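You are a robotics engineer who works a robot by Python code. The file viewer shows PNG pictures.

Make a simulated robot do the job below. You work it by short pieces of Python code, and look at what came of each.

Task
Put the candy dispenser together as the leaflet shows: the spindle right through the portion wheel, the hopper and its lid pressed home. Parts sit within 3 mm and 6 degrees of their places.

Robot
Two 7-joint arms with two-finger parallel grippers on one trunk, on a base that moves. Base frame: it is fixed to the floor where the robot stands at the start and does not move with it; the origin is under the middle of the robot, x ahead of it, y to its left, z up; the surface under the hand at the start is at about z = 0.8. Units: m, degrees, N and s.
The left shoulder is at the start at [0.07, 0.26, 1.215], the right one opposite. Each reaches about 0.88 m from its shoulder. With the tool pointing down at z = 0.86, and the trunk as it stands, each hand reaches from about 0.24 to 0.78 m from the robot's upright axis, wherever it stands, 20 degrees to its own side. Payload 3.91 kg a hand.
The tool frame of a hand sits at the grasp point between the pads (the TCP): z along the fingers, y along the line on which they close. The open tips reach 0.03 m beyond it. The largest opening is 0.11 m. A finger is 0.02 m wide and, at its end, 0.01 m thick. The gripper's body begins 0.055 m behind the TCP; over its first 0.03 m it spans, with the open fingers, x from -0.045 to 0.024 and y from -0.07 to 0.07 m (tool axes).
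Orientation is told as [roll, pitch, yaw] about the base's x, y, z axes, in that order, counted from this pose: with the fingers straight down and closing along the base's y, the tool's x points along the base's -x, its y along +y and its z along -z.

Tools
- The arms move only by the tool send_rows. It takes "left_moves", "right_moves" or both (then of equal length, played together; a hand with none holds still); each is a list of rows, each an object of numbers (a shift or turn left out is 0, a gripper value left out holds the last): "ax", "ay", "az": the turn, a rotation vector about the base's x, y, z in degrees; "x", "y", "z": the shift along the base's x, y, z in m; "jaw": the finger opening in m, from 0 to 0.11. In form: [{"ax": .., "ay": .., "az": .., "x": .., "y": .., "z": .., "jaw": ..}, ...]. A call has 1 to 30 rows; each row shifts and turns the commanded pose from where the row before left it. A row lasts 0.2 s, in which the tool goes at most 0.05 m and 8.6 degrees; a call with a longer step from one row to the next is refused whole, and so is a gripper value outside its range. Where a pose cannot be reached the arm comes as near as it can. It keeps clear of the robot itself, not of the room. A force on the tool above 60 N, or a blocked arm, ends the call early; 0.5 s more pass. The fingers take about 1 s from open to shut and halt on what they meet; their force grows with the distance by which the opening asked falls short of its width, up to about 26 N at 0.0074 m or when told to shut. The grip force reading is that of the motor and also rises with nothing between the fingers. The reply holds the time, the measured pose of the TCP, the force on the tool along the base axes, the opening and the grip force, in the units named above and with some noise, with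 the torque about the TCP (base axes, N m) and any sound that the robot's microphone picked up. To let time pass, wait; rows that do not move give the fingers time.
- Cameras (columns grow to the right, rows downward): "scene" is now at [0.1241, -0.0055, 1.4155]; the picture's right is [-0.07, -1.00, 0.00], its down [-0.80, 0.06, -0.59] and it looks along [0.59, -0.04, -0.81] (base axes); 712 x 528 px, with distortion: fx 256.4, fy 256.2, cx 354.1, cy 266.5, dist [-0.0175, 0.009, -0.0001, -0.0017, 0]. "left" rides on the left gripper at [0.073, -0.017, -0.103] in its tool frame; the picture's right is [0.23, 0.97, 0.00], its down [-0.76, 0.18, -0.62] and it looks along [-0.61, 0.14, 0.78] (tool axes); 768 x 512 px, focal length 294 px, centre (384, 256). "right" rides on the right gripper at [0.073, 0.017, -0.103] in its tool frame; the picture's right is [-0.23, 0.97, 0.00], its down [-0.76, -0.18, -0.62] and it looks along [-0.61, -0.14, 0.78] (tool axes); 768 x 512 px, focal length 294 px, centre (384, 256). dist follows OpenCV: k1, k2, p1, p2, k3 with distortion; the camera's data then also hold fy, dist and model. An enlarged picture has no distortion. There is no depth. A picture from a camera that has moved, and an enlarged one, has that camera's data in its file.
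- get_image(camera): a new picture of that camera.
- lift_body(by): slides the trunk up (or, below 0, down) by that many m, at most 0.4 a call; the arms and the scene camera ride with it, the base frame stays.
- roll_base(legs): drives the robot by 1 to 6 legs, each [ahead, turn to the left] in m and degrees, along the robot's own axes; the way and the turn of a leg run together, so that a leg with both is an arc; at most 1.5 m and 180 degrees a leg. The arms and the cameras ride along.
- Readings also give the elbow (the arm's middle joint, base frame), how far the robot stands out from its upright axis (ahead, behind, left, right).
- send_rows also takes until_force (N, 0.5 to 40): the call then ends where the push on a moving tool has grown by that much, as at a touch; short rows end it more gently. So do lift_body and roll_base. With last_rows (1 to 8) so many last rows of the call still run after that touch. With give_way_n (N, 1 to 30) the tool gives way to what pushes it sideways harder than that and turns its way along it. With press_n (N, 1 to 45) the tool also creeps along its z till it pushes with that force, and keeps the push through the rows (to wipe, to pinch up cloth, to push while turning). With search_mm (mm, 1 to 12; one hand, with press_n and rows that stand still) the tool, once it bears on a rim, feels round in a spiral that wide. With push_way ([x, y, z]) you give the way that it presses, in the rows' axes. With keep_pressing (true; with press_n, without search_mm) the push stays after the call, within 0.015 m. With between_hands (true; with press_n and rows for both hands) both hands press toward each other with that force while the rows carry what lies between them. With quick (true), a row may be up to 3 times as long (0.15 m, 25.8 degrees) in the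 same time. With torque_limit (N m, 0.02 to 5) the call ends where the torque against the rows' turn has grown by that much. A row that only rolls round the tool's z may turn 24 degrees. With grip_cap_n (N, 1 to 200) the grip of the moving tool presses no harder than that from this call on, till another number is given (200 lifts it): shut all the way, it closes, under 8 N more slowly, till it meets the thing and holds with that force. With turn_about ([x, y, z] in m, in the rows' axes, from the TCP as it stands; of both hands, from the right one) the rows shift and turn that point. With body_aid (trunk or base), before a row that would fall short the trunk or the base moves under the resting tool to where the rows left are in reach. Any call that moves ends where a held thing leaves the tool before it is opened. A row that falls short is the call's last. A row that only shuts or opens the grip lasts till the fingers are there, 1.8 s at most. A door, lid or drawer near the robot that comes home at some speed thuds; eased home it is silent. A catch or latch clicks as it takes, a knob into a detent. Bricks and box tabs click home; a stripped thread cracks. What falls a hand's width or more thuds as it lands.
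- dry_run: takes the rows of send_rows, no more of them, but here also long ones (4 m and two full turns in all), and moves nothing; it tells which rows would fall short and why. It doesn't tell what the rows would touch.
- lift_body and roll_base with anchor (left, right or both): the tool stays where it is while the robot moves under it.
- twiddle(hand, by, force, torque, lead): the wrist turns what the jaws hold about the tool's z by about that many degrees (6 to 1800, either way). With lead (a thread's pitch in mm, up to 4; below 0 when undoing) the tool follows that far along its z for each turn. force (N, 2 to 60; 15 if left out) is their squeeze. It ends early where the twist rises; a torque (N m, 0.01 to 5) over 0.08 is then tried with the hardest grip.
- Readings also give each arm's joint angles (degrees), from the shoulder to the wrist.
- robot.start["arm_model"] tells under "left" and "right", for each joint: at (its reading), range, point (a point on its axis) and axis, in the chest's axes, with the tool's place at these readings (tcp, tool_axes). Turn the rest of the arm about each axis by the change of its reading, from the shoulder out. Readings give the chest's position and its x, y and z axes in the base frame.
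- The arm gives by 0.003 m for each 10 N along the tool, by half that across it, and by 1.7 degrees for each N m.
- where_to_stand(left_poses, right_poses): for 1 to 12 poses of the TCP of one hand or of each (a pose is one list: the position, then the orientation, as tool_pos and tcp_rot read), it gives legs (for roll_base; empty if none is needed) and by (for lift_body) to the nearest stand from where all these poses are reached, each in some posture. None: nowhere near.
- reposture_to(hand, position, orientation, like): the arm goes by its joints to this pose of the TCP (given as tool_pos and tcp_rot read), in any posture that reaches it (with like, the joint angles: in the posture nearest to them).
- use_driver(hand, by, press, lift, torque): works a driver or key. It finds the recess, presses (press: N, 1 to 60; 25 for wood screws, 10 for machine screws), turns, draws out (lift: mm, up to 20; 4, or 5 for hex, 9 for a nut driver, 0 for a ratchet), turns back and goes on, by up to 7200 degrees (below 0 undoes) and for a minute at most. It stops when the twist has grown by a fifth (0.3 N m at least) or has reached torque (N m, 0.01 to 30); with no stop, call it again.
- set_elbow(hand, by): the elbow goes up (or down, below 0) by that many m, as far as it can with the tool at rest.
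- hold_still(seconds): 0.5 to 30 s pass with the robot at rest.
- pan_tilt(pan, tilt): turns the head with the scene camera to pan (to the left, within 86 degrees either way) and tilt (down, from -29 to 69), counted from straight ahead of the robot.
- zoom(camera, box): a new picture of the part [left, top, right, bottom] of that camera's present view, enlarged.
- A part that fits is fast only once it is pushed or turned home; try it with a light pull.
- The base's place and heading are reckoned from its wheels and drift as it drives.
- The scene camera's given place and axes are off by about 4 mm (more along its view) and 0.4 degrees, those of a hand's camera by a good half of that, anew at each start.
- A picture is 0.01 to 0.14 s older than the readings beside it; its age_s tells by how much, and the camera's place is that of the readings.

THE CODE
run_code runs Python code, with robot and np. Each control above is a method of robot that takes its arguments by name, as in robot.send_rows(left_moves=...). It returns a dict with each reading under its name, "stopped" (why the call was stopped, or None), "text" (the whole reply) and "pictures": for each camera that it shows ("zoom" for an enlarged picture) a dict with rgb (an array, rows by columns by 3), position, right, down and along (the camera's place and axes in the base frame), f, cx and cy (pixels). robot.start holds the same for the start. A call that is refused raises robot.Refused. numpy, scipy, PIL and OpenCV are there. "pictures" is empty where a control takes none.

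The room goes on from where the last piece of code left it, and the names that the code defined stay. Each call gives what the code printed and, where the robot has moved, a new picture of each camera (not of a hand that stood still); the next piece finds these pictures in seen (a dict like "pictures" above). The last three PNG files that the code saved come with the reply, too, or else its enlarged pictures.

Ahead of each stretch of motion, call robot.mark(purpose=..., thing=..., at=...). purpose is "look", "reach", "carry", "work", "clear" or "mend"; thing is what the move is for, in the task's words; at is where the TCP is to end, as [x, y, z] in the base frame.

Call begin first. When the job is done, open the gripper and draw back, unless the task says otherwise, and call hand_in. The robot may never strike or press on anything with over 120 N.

Request:
begin()

```text
The code runs in /workdir/runs/start0.
clock: 0.0
left_tool_pos: [0.3695, 0.3758, 0.999]
left_tcp_rot: [0.1, 0.0, 0.0]
left_contact_force: [0.2, 0.3, -0.8]
left_torque: [0.01, -0.04, -0.01]
left_width: 0.1097
left_gripper_force: 0.0
left_joint angles: [101.6, -22.0, 92.1, 136.7, 83.7, 9.0, 155.0]
left_elbow: [0.4239, 0.1481, 1.2874]
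right_tool_pos: [0.3113, -0.059, 1.1961]
right_tcp_rot: [0.1, 0.0, 0.1]
right_contact_force: [-0.1, 0.3, 0.0]
right_torque: [-0.01, -0.01, 0.01]
right_width: 0.1102
right_gripper_force: 0.2
right_joint angles: [125.6, 10.4, -72.5, 128.1, -83.6, 41.6, -144.2]
right_elbow: [0.372, -0.2973, 1.4418]
trunk travel left (down, up): [-0.725, 0.215]
robot x, y, heading: [0.0028, -0.0, 0.1]
stands out: [0.499, 0.284, 0.446, 0.377]
chest position: [0.0006, 0.0011, 1.214]
chest axes: [[1.0, 0.0, -0.0002], [0.0, 1.0, 0.0], [0.0002, 0.0, 1.0]]
head pan, tilt: [-4.3, 53.8]
at 0 s; pictures: scene, right, left
```

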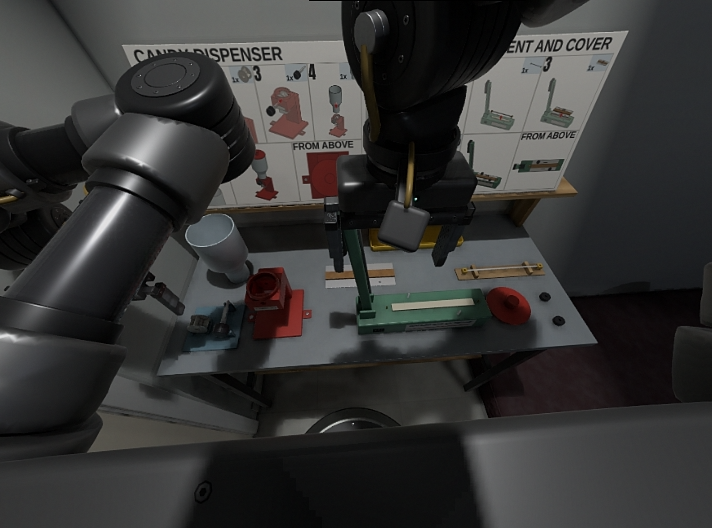

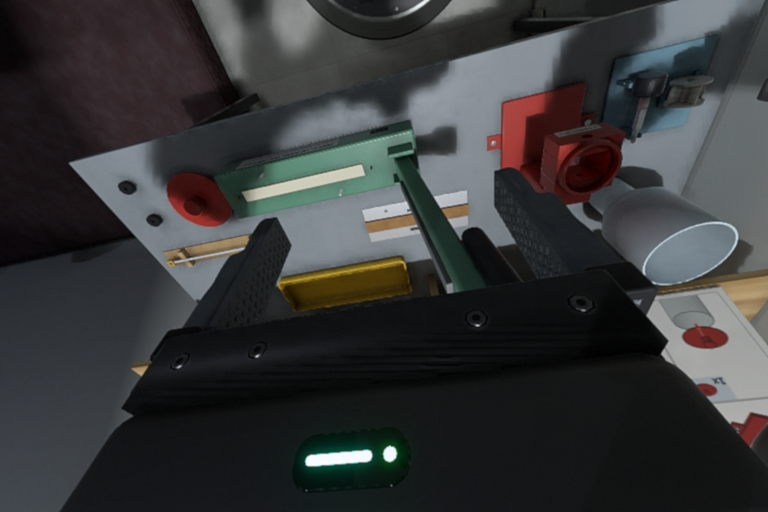

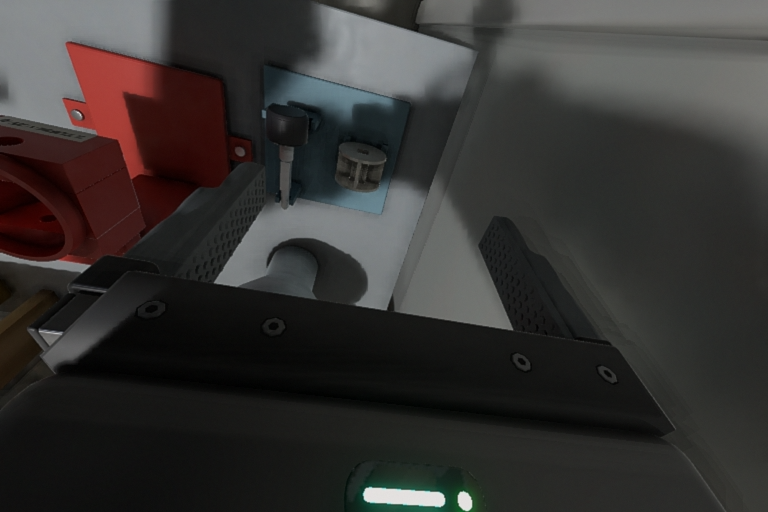

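```python
from PIL import Image
import json
print(robot.start.keys())
print(robot.start['arm_model'])
def Z(cam, box, name):
    r = robot.zoom(camera=cam, box=box)
    p = r['pictures']['zoom']
    Image.fromarray(p['rgb']).save(name)
    return p
z1=Z('scene',[120,30,380,220],'z1.png')
z2=Z('scene',[160,200,340,370],'z2.png')
z3=Z('left',[240,50,440,230],'z3.png')
print({k:v for k,v in z1.items() if k!='rgb'}, z1['rgb'].shape)
```

```text
dict_keys(['stopped', 'text', 'clock', 'left_tool_pos', 'left_tcp_rot', 'left_contact_force', 'left_torque', 'left_width', 'left_gripper_force', 'left_joint angles', 'left_elbow', 'right_tool_pos', 'right_tcp_rot', 'right_contact_force', 'right_torque', 'right_width', 'right_gripper_force', 'right_joint angles', 'right_elbow', 'trunk travel left (down, up)', 'robot x, y, heading', 'stands out', 'chest position', 'chest axes', 'head pan, tilt', 'pictures', 'arm_model'])
{'left': {'at': [101.65, -22.05, 92.12, 136.73, 83.65, 9.03, 155.02], 'range': [[-66.0, 170.0], [-23.0, 147.0], [-147.0, 147.0], [2.0, 144.0], [-84.0, 84.0], [-115.0, 115.0], [-172.0, 172.0]], 'point': [[0.0698, 0.1877, 0.0001], [0.0698, 0.2601, 0.0001], [0.1729, 0.2175, 0.0214], [0.4249, 0.1468, 0.0722], [0.3589, 0.3705, 0.0517], [0.37, 0.3756, -0.0249], [0.37, 0.3756, -0.0799]], 'axis': [[0.0, -1.0, 0.0], [-0.2021, 0.0, 0.9794], [-0.9077, 0.3754, -0.1873], [-0.1883, 0.0343, 0.9815], [-0.8952, -0.4171, -0.1572], [-0.4223, 0.9065, -0.0001], [-0.0002, 0.0, 1.0]], 'slides': [False, False, False, False, False, False, False], 'tcp': [0.37, 0.3756, -0.2149], 'tool_axes': [[-1.0, 0.0, -0.0002], [0.0, 1.0, 0.0], [0.0002, 0.0, -1.0]]}, 'right': {'at': [125.64, 10.39, -72.5, 128.12, -83.65, 41.58, -144.24], 'range': [[-66.0, 170.0], [-23.0, 147.0], [-147.0, 147.0], [2.0, 144.0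], [-84.0, 84.0], [-115.0, 115.0], [-172.0, 172.0]], 'point': [[0.0698, -0.1878, 0.0001], [0.0698, -0.2602, 0.0001], [0.1605, -0.2807, 0.0652], [0.3711, -0.2994, 0.2277], [0.269, -0.0887, 0.2291], [0.3107, -0.0586, 0.1711], [0.3107, -0.0586, 0.1161]], 'axis': [[0.0, -1.0, 0.0], [0.5829, 0.0, -0.8126], [0.7992, -0.1804, 0.5733], [-0.6, -0.2958, 0.7433], [0.6069, 0.4371, 0.6638], [-0.5844, 0.8114, 0.0001], [0.0001, 0.0001, -1.0]], 'slides': [False, False, False, False, False, False, False], 'tcp': [0.3108, -0.0586, -0.0189], 'tool_axes': [[-1.0, 0.0, -0.0001], [0.0, 1.0, 0.0001], [0.0001, 0.0001, -1.0]]}}
{'position': array([ 0.1241, -0.0055,  1.4155]), 'right': array([-0.075 , -0.9972,  0.    ]), 'down': array([-0.8047,  0.0605, -0.5906]), 'along': array([ 0.5889, -0.0444, -0.807 ]), 'f': 698.2, 'cx': 639.7, 'cy': 651.4, 'age_s': 0.038} (526, 712, 3)
at 0 s; pictures: z1.png, z2.png, z3.png
```

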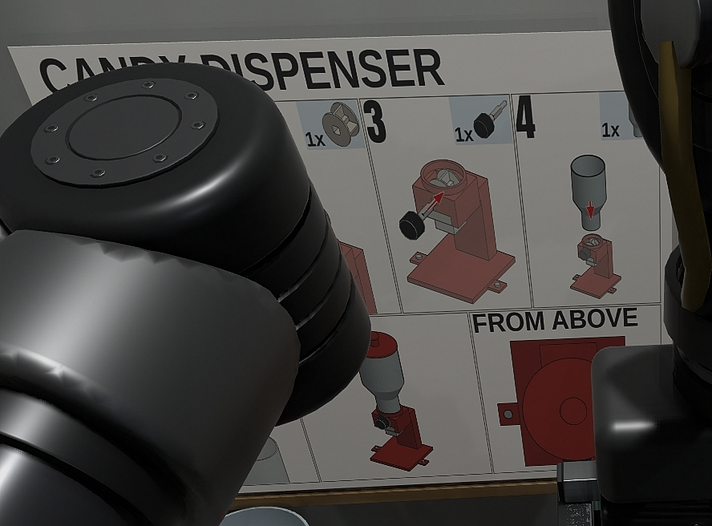

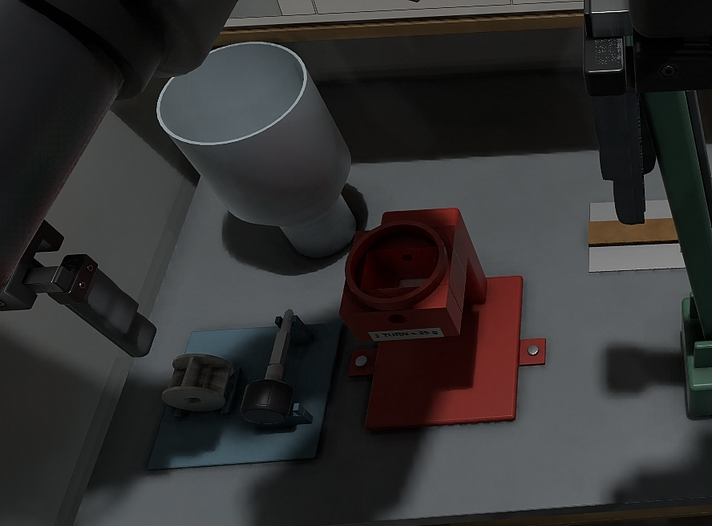

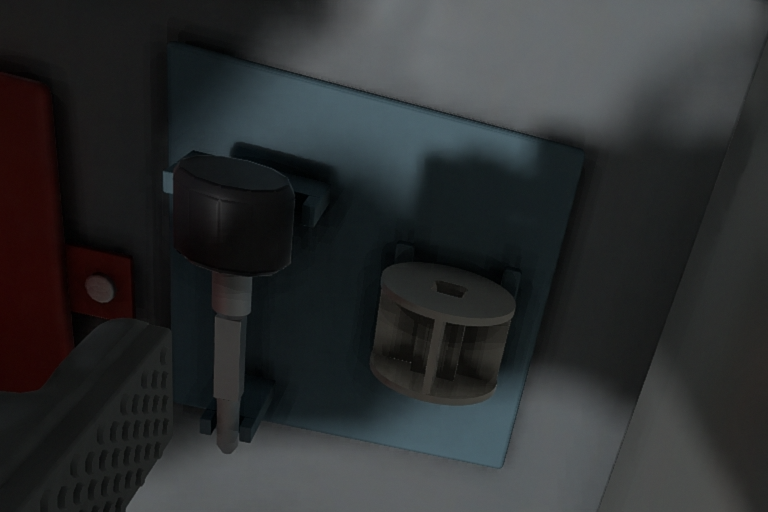

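```python
z1=Z('scene',[235,60,335,150],'z1.png')
z2=Z('right',[640,270,768,470],'z2.png')
z3=Z('right',[480,30,768,290],'z3.png')
```

```text
at 0 s; pictures: z1.png, z2.png, z3.png
```

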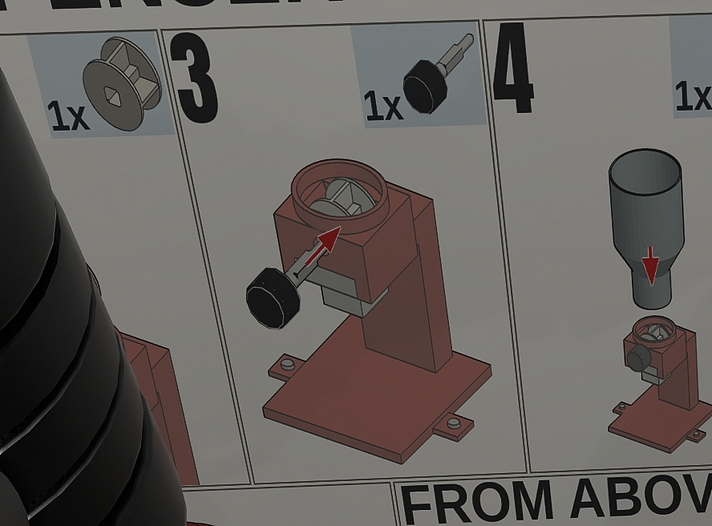

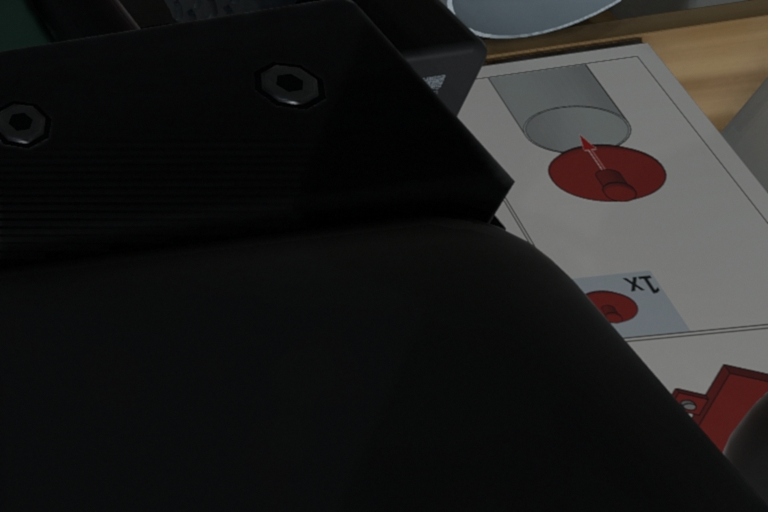

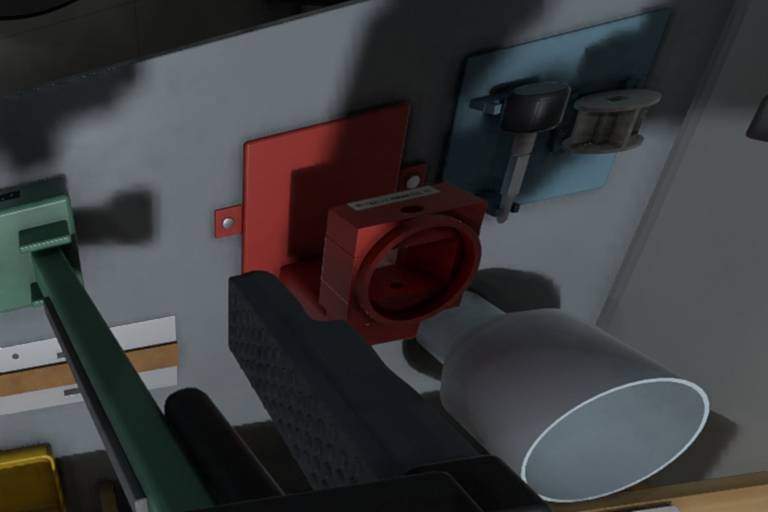

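```python
import cv2, pickle
def ray(p,u,v):
    d = np.array(p['along'])+np.array(p['right'])*(u-p['cx'])/p['f']+np.array(p['down'])*(v-p['cy'])/p['f']
    return np.array(p['position']), d/np.linalg.norm(d)
def onz(p,u,v,z):
    o,d=ray(p,u,v); return o+d*(z-o[2])/d[2]
def onplane(p,u,v,pt,n):
    o,d=ray(p,u,v); n=np.array(n); return o+d*np.dot(np.array(pt)-o,n)/np.dot(d,n)
def proj(p,X):
    X=np.atleast_2d(X)-np.array(p['position'])
    z=X@np.array(p['along'])
    return np.stack([p['cx']+p['f']*(X@np.array(p['right']))/z, p['cy']+p['f']*(X@np.array(p['down']))/z],-1)
def tri(*obs):
    A=np.zeros((3,3));b=np.zeros(3)
    for p,u,v in obs:
        o,d=ray(p,u,v); M=np.eye(3)-np.outer(d,d); A+=M; b+=M@o
    X=np.linalg.solve(A,b)
    res=[]
    for p,u,v in obs:
        o,d=ray(p,u,v); res.append(np.linalg.norm(np.cross(X-o,d)))
    return X, np.round(np.array(res)*1000,1)
def bright(rgb,g=0.6):
    a=(rgb/255.0); a=a/ max(np.percentile(a,99.5),0.05)
    return (np.clip(a,0,1)**g*255).astype(np.uint8)
def Z(cam, box, name, g=0.6):
    r = robot.zoom(camera=cam, box=box)
    p = r['pictures']['zoom']
    Image.fromarray(bright(p['rgb'],g)).save(name)
    return p
np.set_printoptions(precision=4,suppress=True)
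sA=Z('scene',[215,255,335,344],'sA.png')
rA=Z('right',[480,75,660,195],'rA.png')
lA=Z('left',[0,30,360,270],'lA.png')
```

```text
at 0 s; pictures: sA.png, rA.png, lA.png
```

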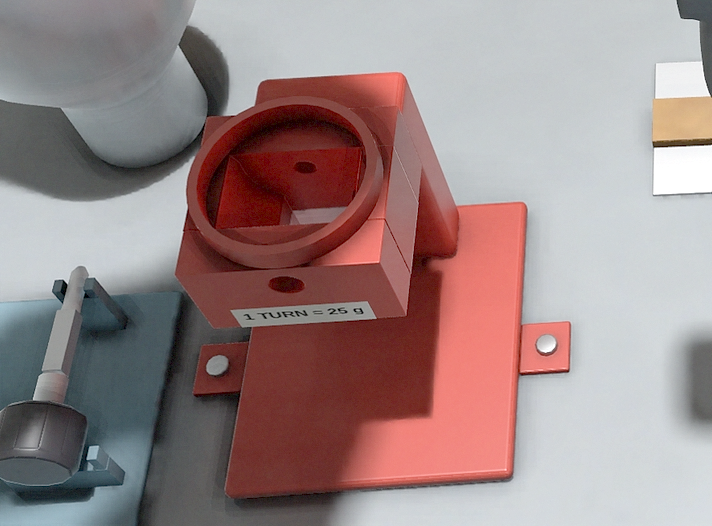

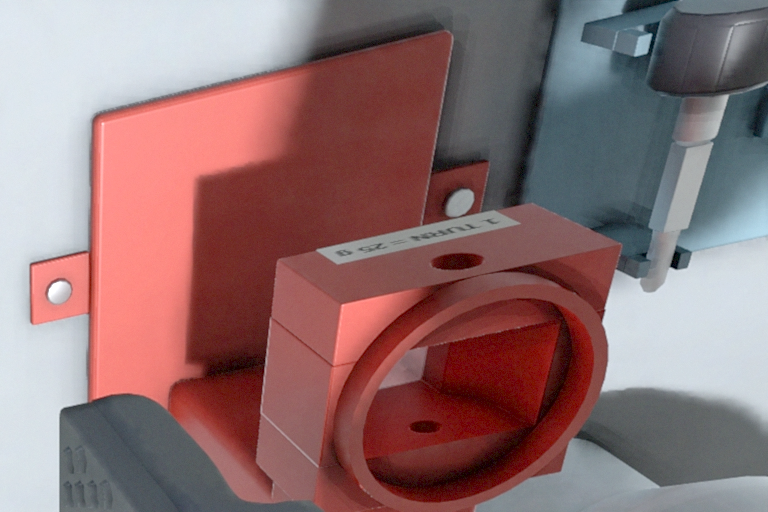

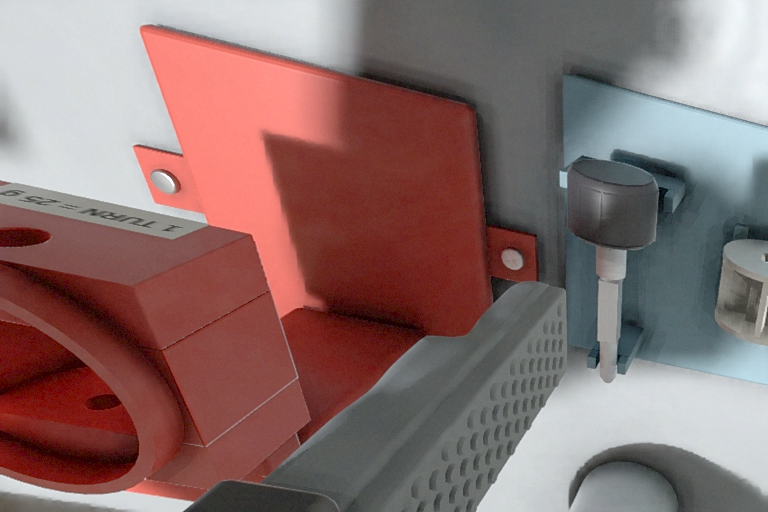

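```python
P={
'screwL':[(sA,217,365),(rA,459,202),(lA,513,258)],
'screwR':[(sA,546,344),(rA,59,291),(lA,164,181)],
'baseFR':[(sA,512,475),(rA,97,117),(lA,143,28)],
'baseFL':[(sA,227,493),(rA,450,33),(lA,474,106)],
'topFL':[(sA,176,274),(rA,621,244),(lA,135,287)],
'topFR':[(sA,380,263),(rA,341,304)],
'botFL':[(sA,213,328),(rA,535,204),(lA,251,235)],
'botFR':[(sA,406,316),(rA,277,260)],
'holeF':[(sA,286,284),(rA,457,261),(lA,15,237)],
'holeB':[(sA,305,167),(rA,425,426),(lA,103,402)],
'tip':[(sA,80,268),(rA,649,291),(lA,608,382)],
}
for k,v in P.items(): print(k,*tri(*v))
sB=Z('scene',[175,290,255,350],'sB.png')
rB=Z('right',[605,55,725,150],'rB.png')
lB=Z('left',[250,90,400,215],'lB.png')
```

```text
screwL [0.4316 0.2402 0.8021] [1.8 1.6 0.2]
screwR [0.4291 0.0952 0.8062] [2.  1.7 0.4]
baseFR [0.3705 0.1082 0.805 ] [2.4 2.3 0.1]
baseFL [0.372  0.2275 0.8004] [1.6 2.5 1.9]
topFL [0.3964 0.2022 0.9463] [1.9 1.  1. ]
topFR [0.3955 0.1315 0.9457] [1.7 1.7]
botFL [0.3963 0.2029 0.9052] [2.3 1.8 0.6]
botFR [0.3964 0.132  0.9031] [1.9 1.9]
holeF [0.3955 0.1668 0.9356] [1.9 1.1 0.8]
holeB [0.4454 0.1666 0.9358] [2.3 0.5 1.9]
tip [0.4672 0.2941 0.8349] [2.5 0.9 1.8]
at 0 s; pictures: sB.png, rB.png, lB.png
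```

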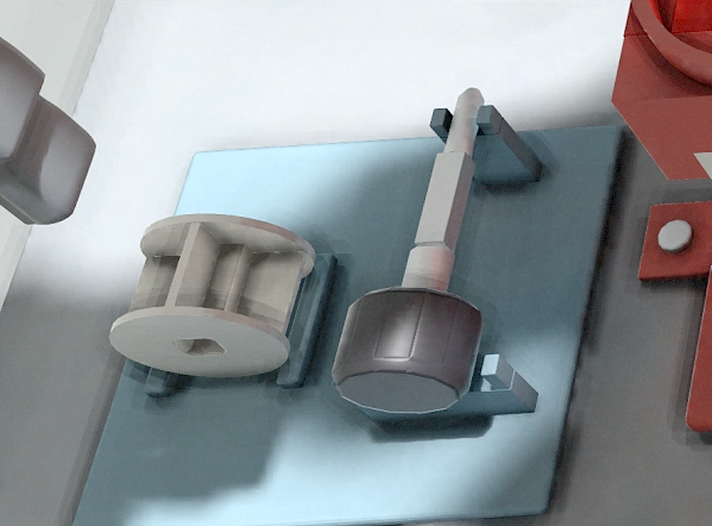

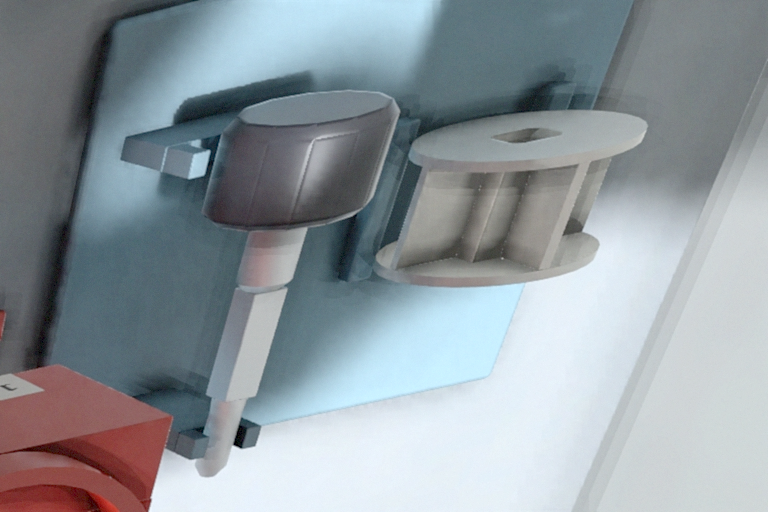

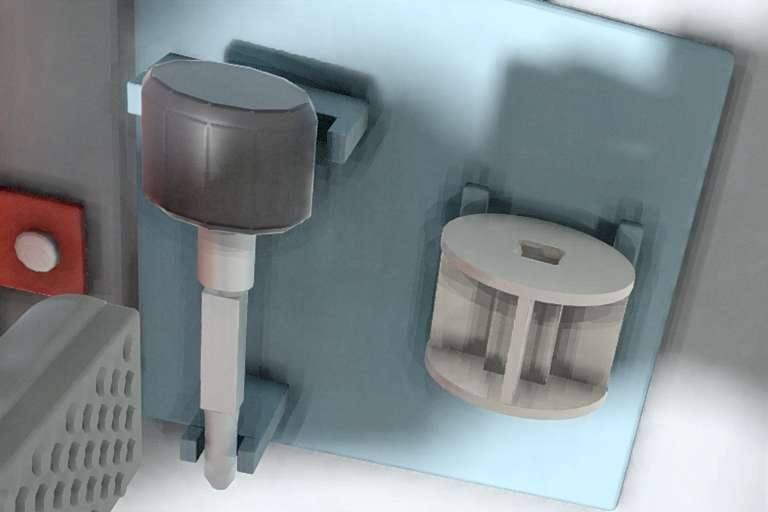

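```python
sC=Z('scene',[165,200,285,289],'sC.png')
rC=Z('right',[570,160,760,290],'rC.png')
sD=Z('scene',[460,265,580,354],'sD.png')
```

```text
at 0 s; pictures: sC.png, rC.png, sD.png
```

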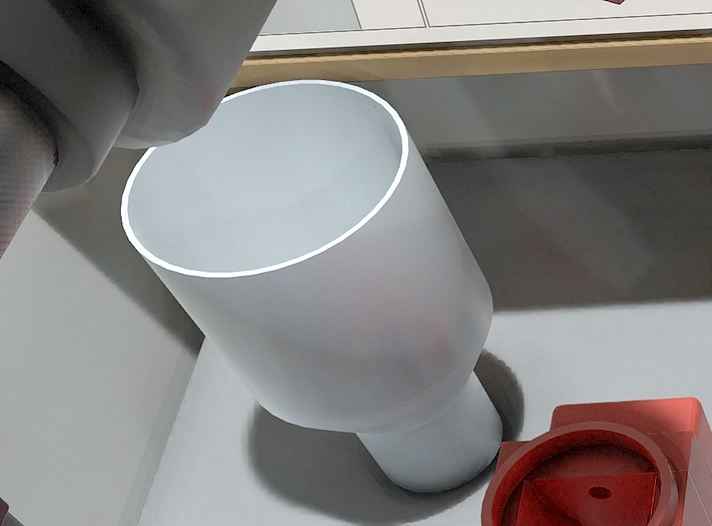

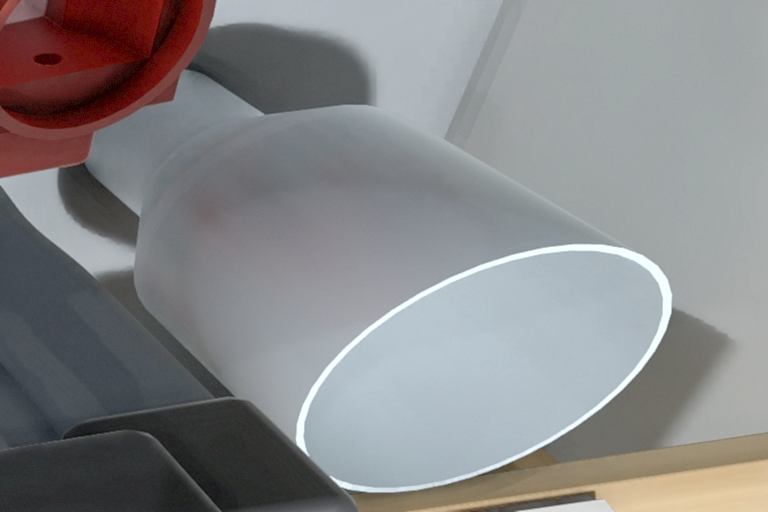

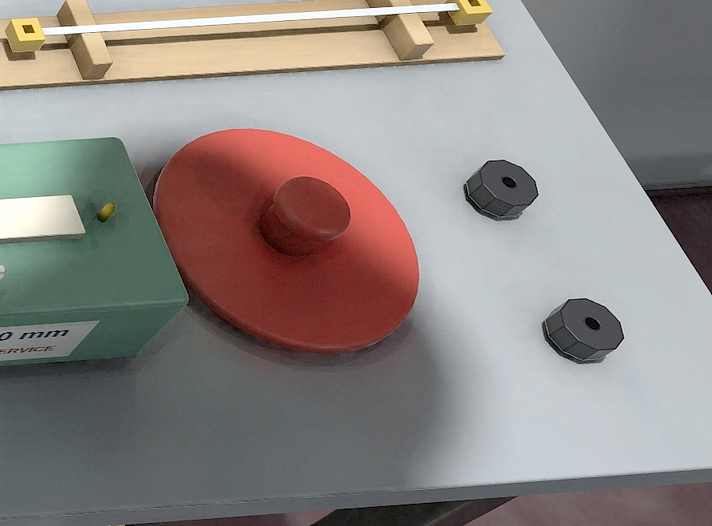

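```python
rD=Z('right',[105,150,255,250],'rD.png')
sE=Z('scene',[300,170,500,350],'sE.png')
rE=Z('right',[330,110,570,310],'rE.png')
```

```text
at 0 s; pictures: rD.png, sE.png, rE.png
```

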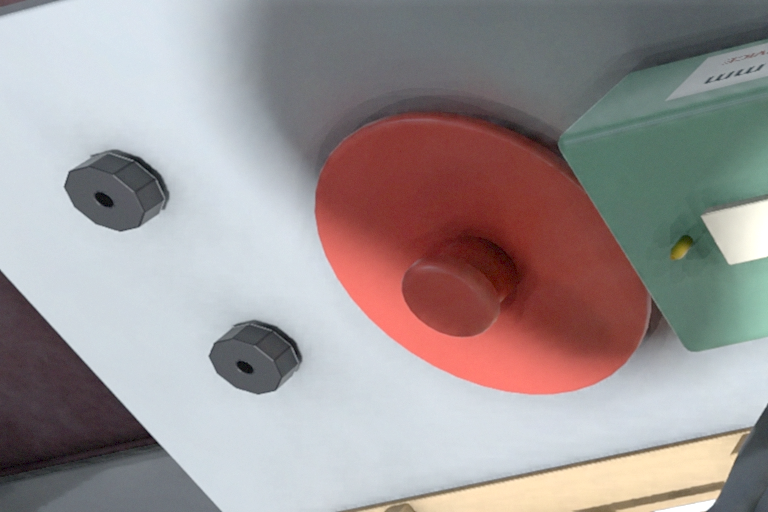

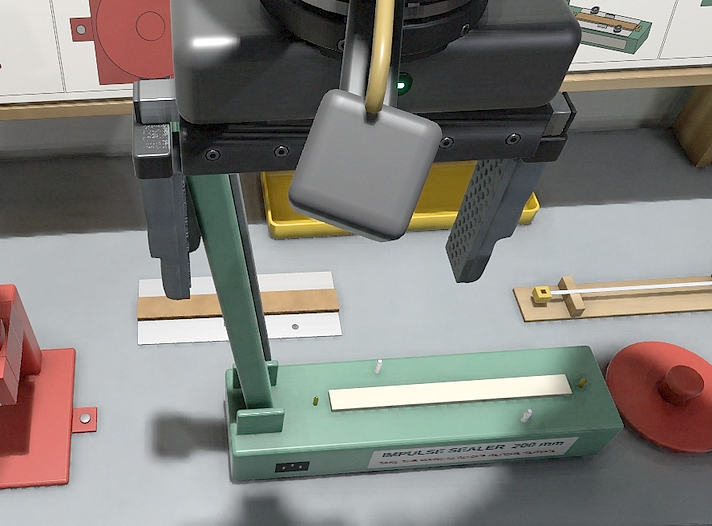

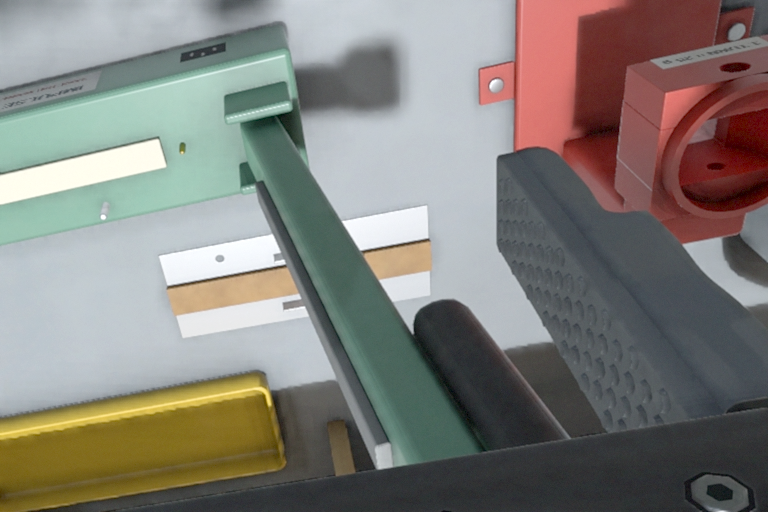

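```python
from scipy.optimize import least_squares
from scipy.spatial.transform import Rotation as Rot
for p in (sA,sB,sC,sD,sE): p['cam']='scene'
for p in (rA,rB,rC,rD,rE): p['cam']='right'
for p in (lA,lB): p['cam']='left'
P.update({
'nut1':[(sD,510,182),(rD,245,367)],
'nut2':[(sD,593,323),(rD,104,199)],
'st1':[(sD,71,195),(rD,730,264)],
'st2':[(sD,86,234),(rD,702,214)],
'lidknob':[(sD,311,207),(rD,451,298)],
'pad1':[(sE,138,281),(rE,431,296)],
'pad2':[(sE,139,345),(rE,428,206)],
'pad3':[(sE,342,335),(rE,160,256)],
'pad4':[(sE,331,271),(rE,184,337)],
'dot':[(sE,295,327),(rE,220,258)],
'st3':[(sE,329,391),(rE,165,167)],
'st4':[(sE,332,411),(rE,160,138)],
'trayFL':[(sB,193,153),(rB,491,376),(lB,618,508)],
'whole':[(sB,199,346),(rB,526,135),(lB,541,252)],
'knobF':[(sB,397,393),(rB,316,108),(lB,228,85)],
'tip2':[(sB,472,90),(rB,206,474),(lB,220,486)],
})
del P['tip']
def camR(p): return np.stack([p['right'],p['down'],p['along']],1)
def corr(p,c):
    R=camR(p); q=dict(p)
    q['position']=np.array(p['position'])+R@c[:3]
    R2=R@Rot.from_rotvec(c[3:]).as_matrix()
    q['right'],q['down'],q['along']=R2[:,0],R2[:,1],R2[:,2]
    return q
cams=['scene','left','right']
sig={'scene':np.array([.003,.003,.005,*[np.radians(.3)]*3]),'left':np.array([.0016,.0016,.0025,*[np.radians(.2)]*3]),'right':np.array([.0016,.0016,.0025,*[np.radians(.2)]*3])}
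def BA(P,px=1.5):
    keys=list(P); X0=np.array([tri(*P[k])[0] for k in keys])
    def f(x):
        C={c:x[6*i:6*i+6] for i,c in enumerate(cams)}; X=x[18:].reshape(-1,3)
        r=[C[c]/sig[c] for c in cams]
        for k,Xk in zip(keys,X):
            for p,u,v in P[k]:
                r.append((proj(corr(p,C[p['cam']]),Xk)[0]-[u,v])/px)
        return np.concatenate(r)
    s=least_squares(f,np.r_[np.zeros(18),X0.ravel()],loss='soft_l1',x_scale=1e-3)
    C={c:s.x[6*i:6*i+6] for i,c in enumerate(cams)}
    return C,dict(zip(keys,s.x[18:].reshape(-1,3)))
C,XX=BA(P)
for c in cams: print(c,C[c][:3]*1000,np.degrees(C[c][3:]))
def K(p): return corr(p,C[p['cam']])
for k in P: print(k,XX[k],[np.round(proj(K(p),XX[k])[0]-[u,v],1).tolist() for p,u,v in P[k]])
```

```text
scene [-1.09   -1.8441 -0.8261] [ 0.0244 -0.3767  0.0336]
left [-0.6449 -0.9467  3.4705] [-0.0079 -0.0547  0.0595]
right [ 0.2556  0.1871 -4.8104] [0.005  0.1052 0.0077]
screwL [0.4295 0.2432 0.8075] [[0.4, 0.7], [0.3, 0.2], [-0.1, 0.5]]
screwR [0.4286 0.0992 0.8083] [[0.6, 0.6], [0.5, 0.1], [-0.1, 0.4]]
baseFR [0.3702 0.1124 0.807 ] [[-1.5, 0.1], [-0.7, 1.0], [0.1, -0.8]]
baseFL [0.3711 0.2307 0.8052] [[-0.7, 2.0], [-0.4, -0.3], [-0.7, 3.9]]
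topFL [0.3956 0.2064 0.9482] [[-0.4, 0.4], [-0.1, 0.6], [-0.0, -0.2]]
topFR [0.3954 0.1355 0.9475] [[-0.2, -0.3], [-0.2, -0.2]]
botFL [0.3954 0.2069 0.9078] [[-0.6, -0.9], [-0.6, -0.9], [-0.0, 0.2]]
botFR [0.3962 0.136  0.9049] [[-0.1, -0.2], [-0.1, -0.1]]
holeF [0.3951 0.171  0.9369] [[0.9, 0.4], [0.4, -0.1], [0.0, 0.3]]
holeB [0.4447 0.1706 0.9372] [[0.6, -0.1], [0.6, 0.5], [0.1, -0.7]]
nut1 [ 0.428  -0.5425  0.8155] [[-0.0, 0.1], [-0.0, 0.1]]
nut2 [ 0.3576 -0.5409  0.8169] [[-0.2, 0.3], [-0.1, 0.3]]
st1 [ 0.4091 -0.3104  0.8683] [[0.1, -0.1], [0.1, -0.1]]
st2 [ 0.3926 -0.3122  0.8648] [[0.1, -0.1], [0.1, -0.1]]
lidknob [ 0.4103 -0.4284  0.8399] [[0.2, -0.4], [0.2, -0.3]]
pad1 [0.5948 0.0535 0.7873] [[-0.4, -1.0], [-0.4, -0.6]]
pad2 [0.5033 0.0514 0.808 ] [[-0.8, -1.2], [-0.7, -0.7]]
pad3 [ 0.505  -0.1468  0.7974] [[-0.5, -0.1], [-0.4, 0.0]]
pad4 [ 0.561  -0.1415  0.8283] [[-0.4, -0.1], [-0.3, -0.0]]
dot [ 0.5143 -0.1019  0.8024] [[0.1, 0.1], [0.1, 0.0]]
st3 [ 0.4129 -0.1135  0.8592] [[0.6, 0.1], [0.5, 0.0]]
st4 [ 0.3942 -0.1119  0.86  ] [[-0.6, -0.1], [-0.4, 0.0]]
trayFL [0.4698 0.3965 0.8041] [[-0.6, 0.1], [-0.5, -0.5], [-0.2, 0.5]]
whole [0.3954 0.3619 0.8275] [[-0.0, 0.6], [0.1, 0.4], [-0.1, 0.1]]
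knobF [0.3716 0.2958 0.8425] [[0.2, -1.5], [-0.1, -0.7], [0.2, -0.3]]
tip2 [0.4638 0.2959 0.8413] [[1.7, -0.2], [1.6, 1.1], [0.3, -1.3]]
at 0 s; pictures: none, as the robot has not moved
```

```python
def fitcirc(obs,c0,r0,n,fix=None,freeaxis=False):
    # obs: list of (p,[(u,v),...]); circle with normal n
    n=np.array(n,float); n/=np.linalg.norm(n)
    def f(x):
        c=x[:3].copy()
        if fix is not None: c[fix[0]]=fix[1]
        r=[]
        for p,pts in obs:
            for u,v in pts:
                X=onplane(p,u,v,c,n); r.append((np.linalg.norm(X-c)-x[3])*1000)
        if fix is not None: r.append(x[fix[0]]-fix[1])
        return np.array(r)
    s=least_squares(f,np.r_[c0,r0],x_scale=1e-3)
    return s.x, np.sqrt(np.mean(s.fun**2))
# wheel front face outline
wl=[(442,243),(452,222),(490,213),(540,219),(590,237),(625,260),(634,281),(620,292),(580,294),(530,286),(480,271)]
ws=[(111,335),(130,320),(170,314),(220,319),(265,333),(288,353),(275,370),(240,376),(190,374),(140,360)]
wr=[(411,147),(440,129),(500,116),(560,111),(620,113),(646,124),(625,140),(570,155),(500,163),(440,161)]
print('wheel',fitcirc([(K(lB),wl),(K(sB),ws),(K(rB),wr)],[.395,.362,.827],.021,[1,0,0]))
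wlb=[(426,362),(440,385),(480,405),(530,417),(575,418),(605,403)]
wsb=[(140,243),(160,220),(200,213),(250,219),(295,234),(315,258)]
wrb=[(374,268),(400,283),(470,287),(540,279),(590,262),(599,245)]
print('wheel back',fitcirc([(K(lB),wlb),(K(sB),wsb),(K(rB),wrb)],[.42,.362,.827],.021,[1,0,0]))
# hole corners
for uv in [(516,238),(566,249),(560,266),(520,258)]: print('hole',onplane(K(lB),*uv,[.3954,0,0],[1,0,0]))
# hopper rim outer
hs=[(122,208),(135,252),(170,272),(225,278),(290,265),(350,236),(393,195),(409,145),(395,108),(355,86),(305,80),(255,87),(140,160)]
hr=[(297,440),(315,385),(370,326),(440,282),(520,253),(590,244),(645,257),(671,295),(655,350),(600,408),(530,455),(450,484),(380,492)]
print('hopper rim',fitcirc([(K(sC),hs),(K(rC),hr)],[.53,.3,.98],.047,[0,0,1]))
hb=[(390,481),(410,491),(440,492),(470,481),(493,460),(502,432)]
print('hopper foot',fitcirc([(K(sC),hb)],[.53,.3,.803],.027,[0,0,1],fix=(2,.803)))
hb2=[(572,495),(585,474),(610,463),(640,464),(665,478),(677,500)]
print('hopper foot l',fitcirc([(K(lA),hb2)],[.53,.3,.803],.027,[0,0,1],fix=(2,.803)))
# ring top outer & inner
ro_s=[(187,195),(200,150),(240,113),(295,96),(345,105),(376,135),(382,175)]
ri_s=[(202,195),(214,155),(250,120),(297,106),(340,114),(364,140),(366,180),(340,220),(300,241),(255,246),(217,229)]
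ri_r=[(364,440),(380,385),(420,340),(470,311),(525,298),(570,311),(591,350),(580,400),(545,450),(495,487),(440,501),(390,490)]
print('ring inner',fitcirc([(K(sA),ri_s),(K(rA),ri_r)],[.43,.17,.96],.028,[0,0,1]))
ls=[(153,200),(170,158),(210,132),(260,129),(320,148),(375,187),(410,237),(419,280),(400,325)]
lr=[(315,205),(330,255),(375,315),(440,367),(510,392),(570,390),(620,366),(648,325),(330,158)]
print('lid',fitcirc([(K(sD),ls),(K(rD),lr)],[.41,-.42,.82],.05,[0,0,1]))
for z in (.81,.815,.82): print('lid',z,fitcirc([(K(sD),ls)],[.41,-.42,.82],.05,[0,0,1],fix=(2,z)),fitcirc([(K(rD),lr)],[.41,-.42,.82],.05,[0,0,1],fix=(2,z)))
```

```text
wheel (array([0.3955, 0.3614, 0.8273, 0.0219]), np.float64(0.5356163894212208))
wheel back (array([0.4249, 0.3619, 0.8276, 0.0224]), np.float64(0.4208861770002128))
hole [0.3954 0.3558 0.822 ]
hole [0.3954 0.3674 0.8217]
hole [0.3954 0.3665 0.8333]
hole [0.3954 0.3575 0.834 ]
hopper rim (array([0.5685, 0.301 , 0.9918, 0.0539]), np.float64(0.5041720566115342))
hopper foot (array([-302.0831, -146.7887,    0.803 ,  336.4825]), np.float64(7.56101906273462))
hopper foot l (array([-467.0586,  -95.7424,    0.803 ,  477.3742]), np.float64(10.149708216669811))
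ring inner (array([0.4267, 0.1686, 0.9615, 0.0294]), np.float64(0.5762110534009423))
lid (array([ 0.4119, -0.4314,  0.8104,  0.0561]), np.float64(0.6147787031453704))
lid 0.81 (array([ 0.4122, -0.4318,  0.81  ,  0.0564]), np.float64(0.20397973993198562)) (array([ 0.412 , -0.4317,  0.81  ,  0.0558]), np.float64(0.6921638312626296))
lid 0.815 (array([ 0.4098, -0.4283,  0.815 ,  0.0559]), np.float64(0.20230021916551097)) (array([ 0.4102, -0.4278,  0.815 ,  0.0553]), np.float64(0.6851107311252684))
lid 0.82 (array([ 0.4075, -0.4247,  0.82  ,  0.0554]), np.float64(0.2006206983990318)) (array([ 0.4084, -0.4238,  0.82  ,  0.0547]), np.float64(0.6780576309879054))
at 0 s; pictures: none, as the robot has not moved
```

```python
L0=robot.start['pictures']['left']; L0=dict(L0); L0['cam']='left'
R0=dict(robot.start['pictures']['right']); R0['cam']='right'
for uv in [(476,50),(392,305),(320,5)]: print('table edge',onz(K(L0),*uv,0.8))
for uv in [(70,162),(197,298),(745,8),(683,190)]: print('table edge r',onz(K(R0),*uv,0.8))
lF1=Z('left',[140,145,320,295],'lF1.png')
lF2=Z('left',[440,200,650,350],'lF2.png')
lW=Z('left',[322,130,400,200],'lW.png')
for p in (lF1,lF2,lW): p['cam']='left'
print(lW['f'],lW['rgb'].shape)
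```

```text
table edge [0.3    0.4388 0.8   ]
table edge [0.6222 0.4465 0.8   ]
table edge [0.3007 0.3085 0.8   ]
table edge r [ 0.2973 -0.6129  0.8   ]
table edge r [ 0.6471 -0.6068  0.8   ]
table edge r [0.3293 0.4203 0.8   ]
table edge r [0.5983 0.4415 0.8   ]
2154.0 (512, 768, 3)
at 0 s; pictures: lF1.png, lF2.png, lW.png
```

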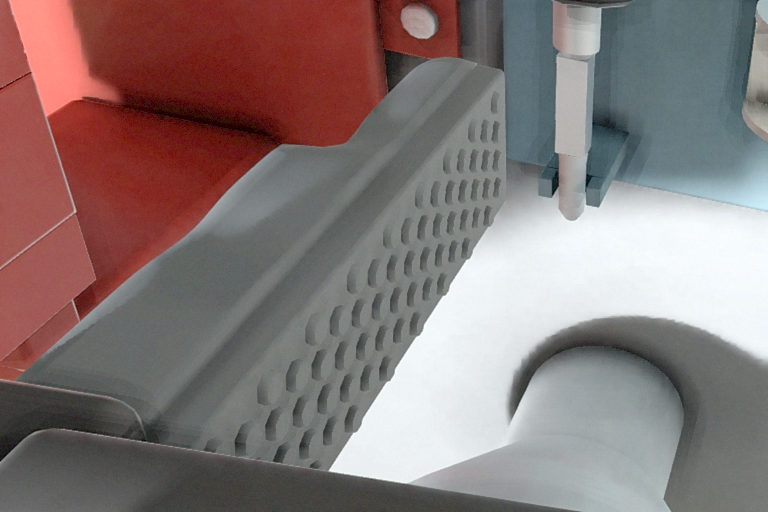

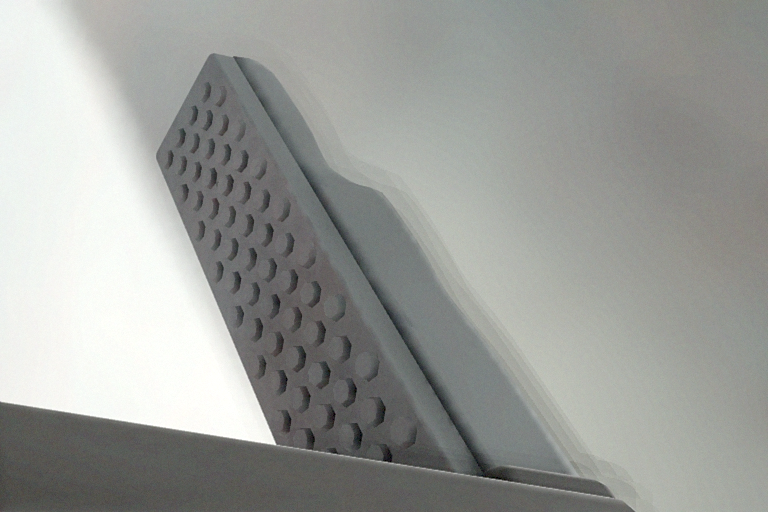

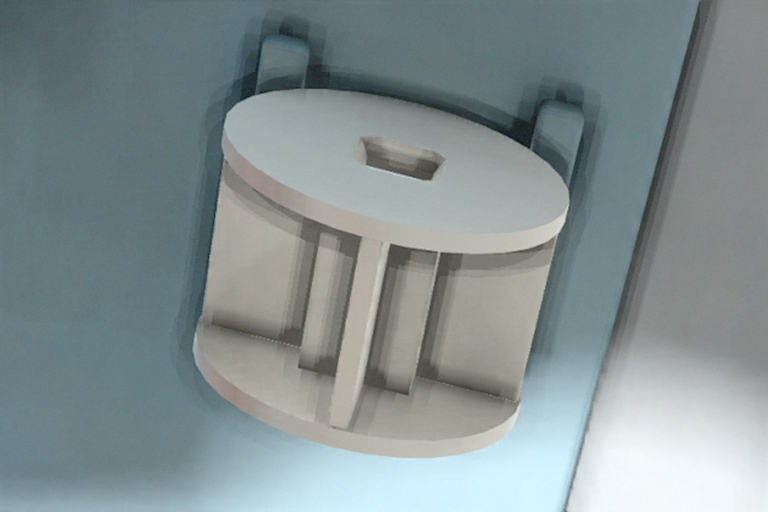

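```python
for uv in [(381,217),(376,239),(339,429),(335,446),(361,238),(383,243),(331,426),(349,430)]: print(uv,onz(K(lW),*uv,0.8493))
for uv in [(299,367),(410,394)]: print('hub',onplane(K(lW),*uv,[.4225,0,0],[1,0,0]))
for uv in [(365,166),(433,181),(359,137),(446,156)]: print('bore',onplane(K(lW),*uv,[.3955,0,0],[1,0,0]))
R_DOWN=np.diag([-1.,1,-1])
def Rtool(rpy): return Rot.from_euler('xyz',rpy,degrees=True).as_matrix()@R_DOWN
st=robot.start
tl=np.array(st['left_tool_pos']); Rl=Rtool(st['left_tcp_rot'])
def totool(X): return Rl.T@(X-tl)
for Kp in (lambda p:p,K):
  for uv in [(213,54),(157,157),(277,443),(440,440)]:
    X=onplane(Kp(lF2),*uv,tl+Rl@[0,.05485,0],Rl[:,1]); print('f2',totool(X))
  for uv in [(504,70),(506,196),(330,470),(215,420)]:
    X=onplane(Kp(lF1),*uv,tl+Rl@[0,-.05485,0],Rl[:,1]); print('f1',totool(X))
  print()
for uv in [(236,57),(270,76),(330,170),(383,192),(450,290),(575,475)]:
    X=onplane(lF2,*uv,tl+Rl@[0.01,0,0],Rl[:,0]); print('side',totool(X))
AM=st['arm_model']
def FK(hand,q,chest=np.array([0.0006,0.0011,1.214])):
    m=AM[hand]; T=np.eye(4); pts=[]
    for i in range(7):
        a=np.array(m['axis'][i]);a=a/np.linalg.norm(a); p=np.array(m['point'][i])
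        pts.append(T[:3,:3]@p+T[:3,3]+chest)
        R=Rot.from_rotvec(a*np.radians(q[i]-m['at'][i])).as_matrix()
        Ti=np.eye(4);Ti[:3,:3]=R;Ti[:3,3]=p-R@p; T=T@Ti
    return T[:3,:3]@np.array(m['tcp'])+T[:3,3]+chest, T[:3,:3]@np.array(m['tool_axes']).T, np.array(pts)
def IK(hand,pos,R,q0,chest=np.array([0.0006,0.0011,1.214]),w=2e-4):
    rg=np.array(AM[hand]['range'])
    def f(q):
        p,Rr,_=FK(hand,q,chest)
        return np.r_[(p-pos)*10,Rot.from_matrix(Rr@R.T).as_rotvec()*2,(q-q0)*w]
    s=least_squares(f,np.clip(q0,rg[:,0]+.01,rg[:,1]-.01),bounds=(rg[:,0],rg[:,1]))
    return s.x,np.linalg.norm(s.fun[:6])
q0=np.array(st['left_joint angles'])
for pos,rpy in [([.41,.362,.87],[0,0,0]),([.41,.362,.87],[0,0,-90]),([.429,.17,.98],[0,0,0]),([.429,.17,.98],[0,0,-90]),([.383,.296,.865],[0,0,0]),([.30,.17,.96],[0,0,0]),([.568,.355,.99],[0,0,0]),([.429,.224,1.16],[0,0,0])]:
    q,e=IK('left',np.array(pos),Rtool(rpy),q0); print(pos,rpy,q.round(0),round(e,4),FK('left',q)[2][3])
```

```text
(381, 217) [0.3951 0.3607 0.8493]
(376, 239) [0.3979 0.3605 0.8493]
(339, 429) [0.4231 0.3603 0.8493]
(335, 446) [0.4255 0.3602 0.8493]
(361, 238) [0.3982 0.3588 0.8493]
(383, 243) [0.3982 0.3614 0.8493]
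(331, 426) [0.4229 0.3593 0.8493]
(349, 430) [0.423  0.3616 0.8493]
hub [0.4225 0.3538 0.8353]
hub [0.4225 0.3686 0.8362]
bore [0.3955 0.3577 0.8328]
bore [0.3955 0.3663 0.8326]
bore [0.3955 0.3562 0.8231]
bore [0.3955 0.3675 0.8227]
f2 [0.0105 0.0548 0.0222]
f2 [-0.0088  0.0549  0.0223]
f2 [-0.0088  0.0549 -0.0329]
f2 [ 0.0113  0.0548 -0.0475]
f1 [ 0.0134 -0.0549  0.0172]
f1 [-0.0046 -0.0549  0.017 ]
f1 [-0.0052 -0.0549 -0.0361]
f1 [ 0.0133 -0.0549 -0.0497]

f2 [0.0085 0.0549 0.0262]
f2 [-0.011   0.0549  0.0264]
f2 [-0.0109  0.0549 -0.0292]
f2 [ 0.0093  0.0549 -0.0439]
f1 [ 0.0125 -0.0549  0.0192]
f1 [-0.0053 -0.0549  0.0189]
f1 [-0.0059 -0.0549 -0.0336]
f1 [ 0.0124 -0.0549 -0.047 ]

side [0.01   0.0594 0.0239]
side [0.01   0.0635 0.0201]
side [ 0.01    0.0636 -0.0025]
side [ 0.01    0.0699 -0.0053]
side [ 0.01    0.0699 -0.0231]
side [ 0.01    0.0697 -0.048 ]
[0.41, 0.362, 0.87] [0, 0, 0] [ 96. -21. 118. 122.  64.  -8. 172.] 0.0007 [0.4336 0.154  1.2402]
[0.41, 0.362, 0.87] [0, 0, -90] [ 90. -23. 109. 121.  73.  -9.  83.] 0.0001 [0.4302 0.1403 1.2067]
[0.429, 0.17, 0.98] [0, 0, 0] [128. -23. 147. 132.  54.   1. 172.] 0.6988 [0.3649 0.1289 1.4138]
[0.429, 0.17, 0.98] [0, 0, -90] [128. -23. 147. 125.  54.  10.  94.] 0.6358 [0.3675 0.1289 1.4099]
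[0.383, 0.296, 0.865] [0, 0, 0] [110. -17. 147. 130.  39. -13. 172.] 0.0639 [0.4231 0.1657 1.3172]
[0.3, 0.17, 0.96] [0, 0, 0] [124. -23. 147. 144.  53.  -1. 168.] 0.7214 [0.3806 0.1289 1.3885]
[0.568, 0.355, 0.99] [0, 0, 0] [125.  -5. 147. 100.  34.  23. 172.] 0.3557 [0.3955 0.2443 1.4095]
[0.429, 0.224, 1.16] [0, 0, 0] [158. -23. 147. 130.  45.  31. 172.] 0.5355 [0.228  0.1289 1.5332]
at 0 s; pictures: none, as the robot has not moved
```

```python
rng=np.random.default_rng(0)
def allIK(hand,pos,rpy,n=40,chest=np.array([0.0006,0.0011,1.214])):
    rg=np.array(AM[hand]['range']); out=[]
    for i in range(n):
        qs=rng.uniform(rg[:,0],rg[:,1]); q,e=IK(hand,np.array(pos),Rtool(rpy),qs,chest,w=2e-5)
        if e<0.003 and all(np.abs(q-o).max()>20 for o in out): out.append(q)
    out.sort(key=lambda q:q[2])
    return out
for pos,rpy in [([.3695,.3758,.999],[0,0,0]),([.41,.362,.87],[0,0,0]),([.429,.17,.98],[0,0,0]),([.30,.17,.96],[0,0,0]),([.429,.224,1.16],[0,0,0])]:
    print(pos,rpy)
    for q in allIK('left',pos,rpy,25): print('   ',q.round(0),FK('left',q)[2][3].round(3))
print(robot.dry_run(left_moves=[dict(x=.04,y=-.014,z=-.13),dict(z=.15),dict(x=.02,y=-.19),dict(z=-.04)])['text'])
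```

```text
[0.3695, 0.3758, 0.999] [0, 0, 0]
    [ 138.   52. -147.  137.  -60.    8.  162.] [0.255 0.55  1.378]
    [ 113.   63. -108.  137.  -84.    9.  163.] [0.258 0.583 1.285]
    [-34. 147.   5. 136. -30.   6. 161.] [0.273 0.465 1.462]
    [-41. 129.  31. 137. -58.   7. 162.] [0.255 0.546 1.383]
    [103. -22.  94. 137.  82.   9. 155.] [0.424 0.148 1.294]
    [120. -17. 118. 137.  57.   7. 156.] [0.397 0.175 1.387]
    [134.  -6. 141. 136.  31.   6. 157.] [0.358 0.242 1.461]
[0.41, 0.362, 0.87] [0, 0, 0]
    [ 112.   45. -146.  122.  -48.   -6.  157.] [0.338 0.519 1.295]
    [  96.   55. -118.  122.  -69.   -9.  154.] [0.311 0.555 1.225]
    [ 78.  57. -91. 121. -84. -11. 153.] [0.296 0.563 1.166]
    [-66. 137.  30. 123. -44.  -6. 157.] [0.343 0.509 1.306]
    [101. -18. 126. 122.  57.  -7. 171.] [0.435 0.17  1.267]
    [112.  -6. 147. 123.  33.  -5. 168.] [0.43  0.238 1.335]
[0.429, 0.17, 0.98] [0, 0, 0]
    [ 128.   12. -142.  126.  -37.   10. -169.] [0.381 0.321 1.424]
[0.3, 0.17, 0.96] [0, 0, 0]
[0.429, 0.224, 1.16] [0, 0, 0]
left hand would fall short: row 3, 4 (row 3: joint 3, 7 at its end (1 is at the shoulder); short by 0.138 m and 0.0 degrees; another posture of the arm reaches the last pose; with body_aid the robot looks for a place from which the rows are in reach)
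at 0 s; pictures: scene
```

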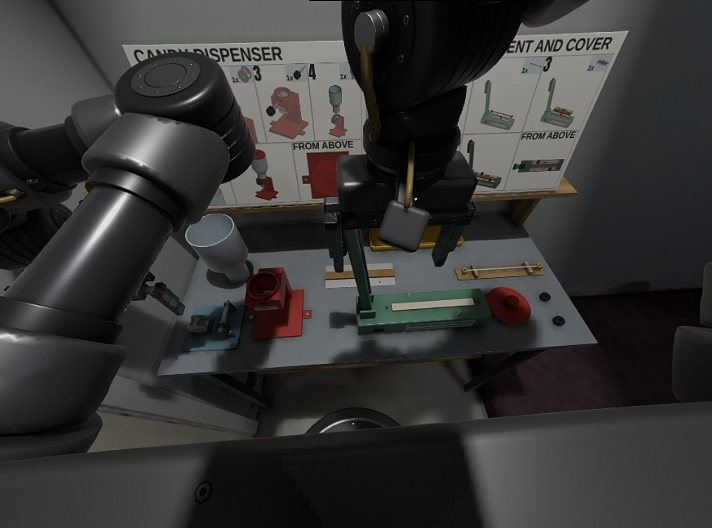

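```python
sF=Z('scene',[90,290,330,468],'sF.png'); sF['cam']='scene'
lG=Z('left',[330,0,768,330],'lG.png'); lG['cam']='left'
sG=Z('scene',[0,0,712,528],'sG.png'); sG['cam']='scene'
poses=[[.4105,.361,.865,0,0,0],[.429,.171,1.02,0,0,0],[.383,.296,.865,0,0,0],[.31,.171,.96,0,0,0],[.568,.354,.99,0,0,0],[.568,.354,1.17,0,0,0],[.428,.224,1.17,0,0,0]]
print(robot.where_to_stand(left_poses=poses)['text'])
print(robot.where_to_stand(left_poses=poses,right_poses=[[.41,-.43,.85,0,0,0],[.428,.171,1.2,0,0,0]])['text'])
```

```text
legs: [[0.0, -63.4], [0.1677, 0.0], [0.0, 63.4]]
by: 0.2
legs: [[0.0, -45.0], [0.1061, 0.0], [0.0, 75.0]]
by: 0.2
at 0 s; pictures: scene, sF.png, lG.png, sG.png
```

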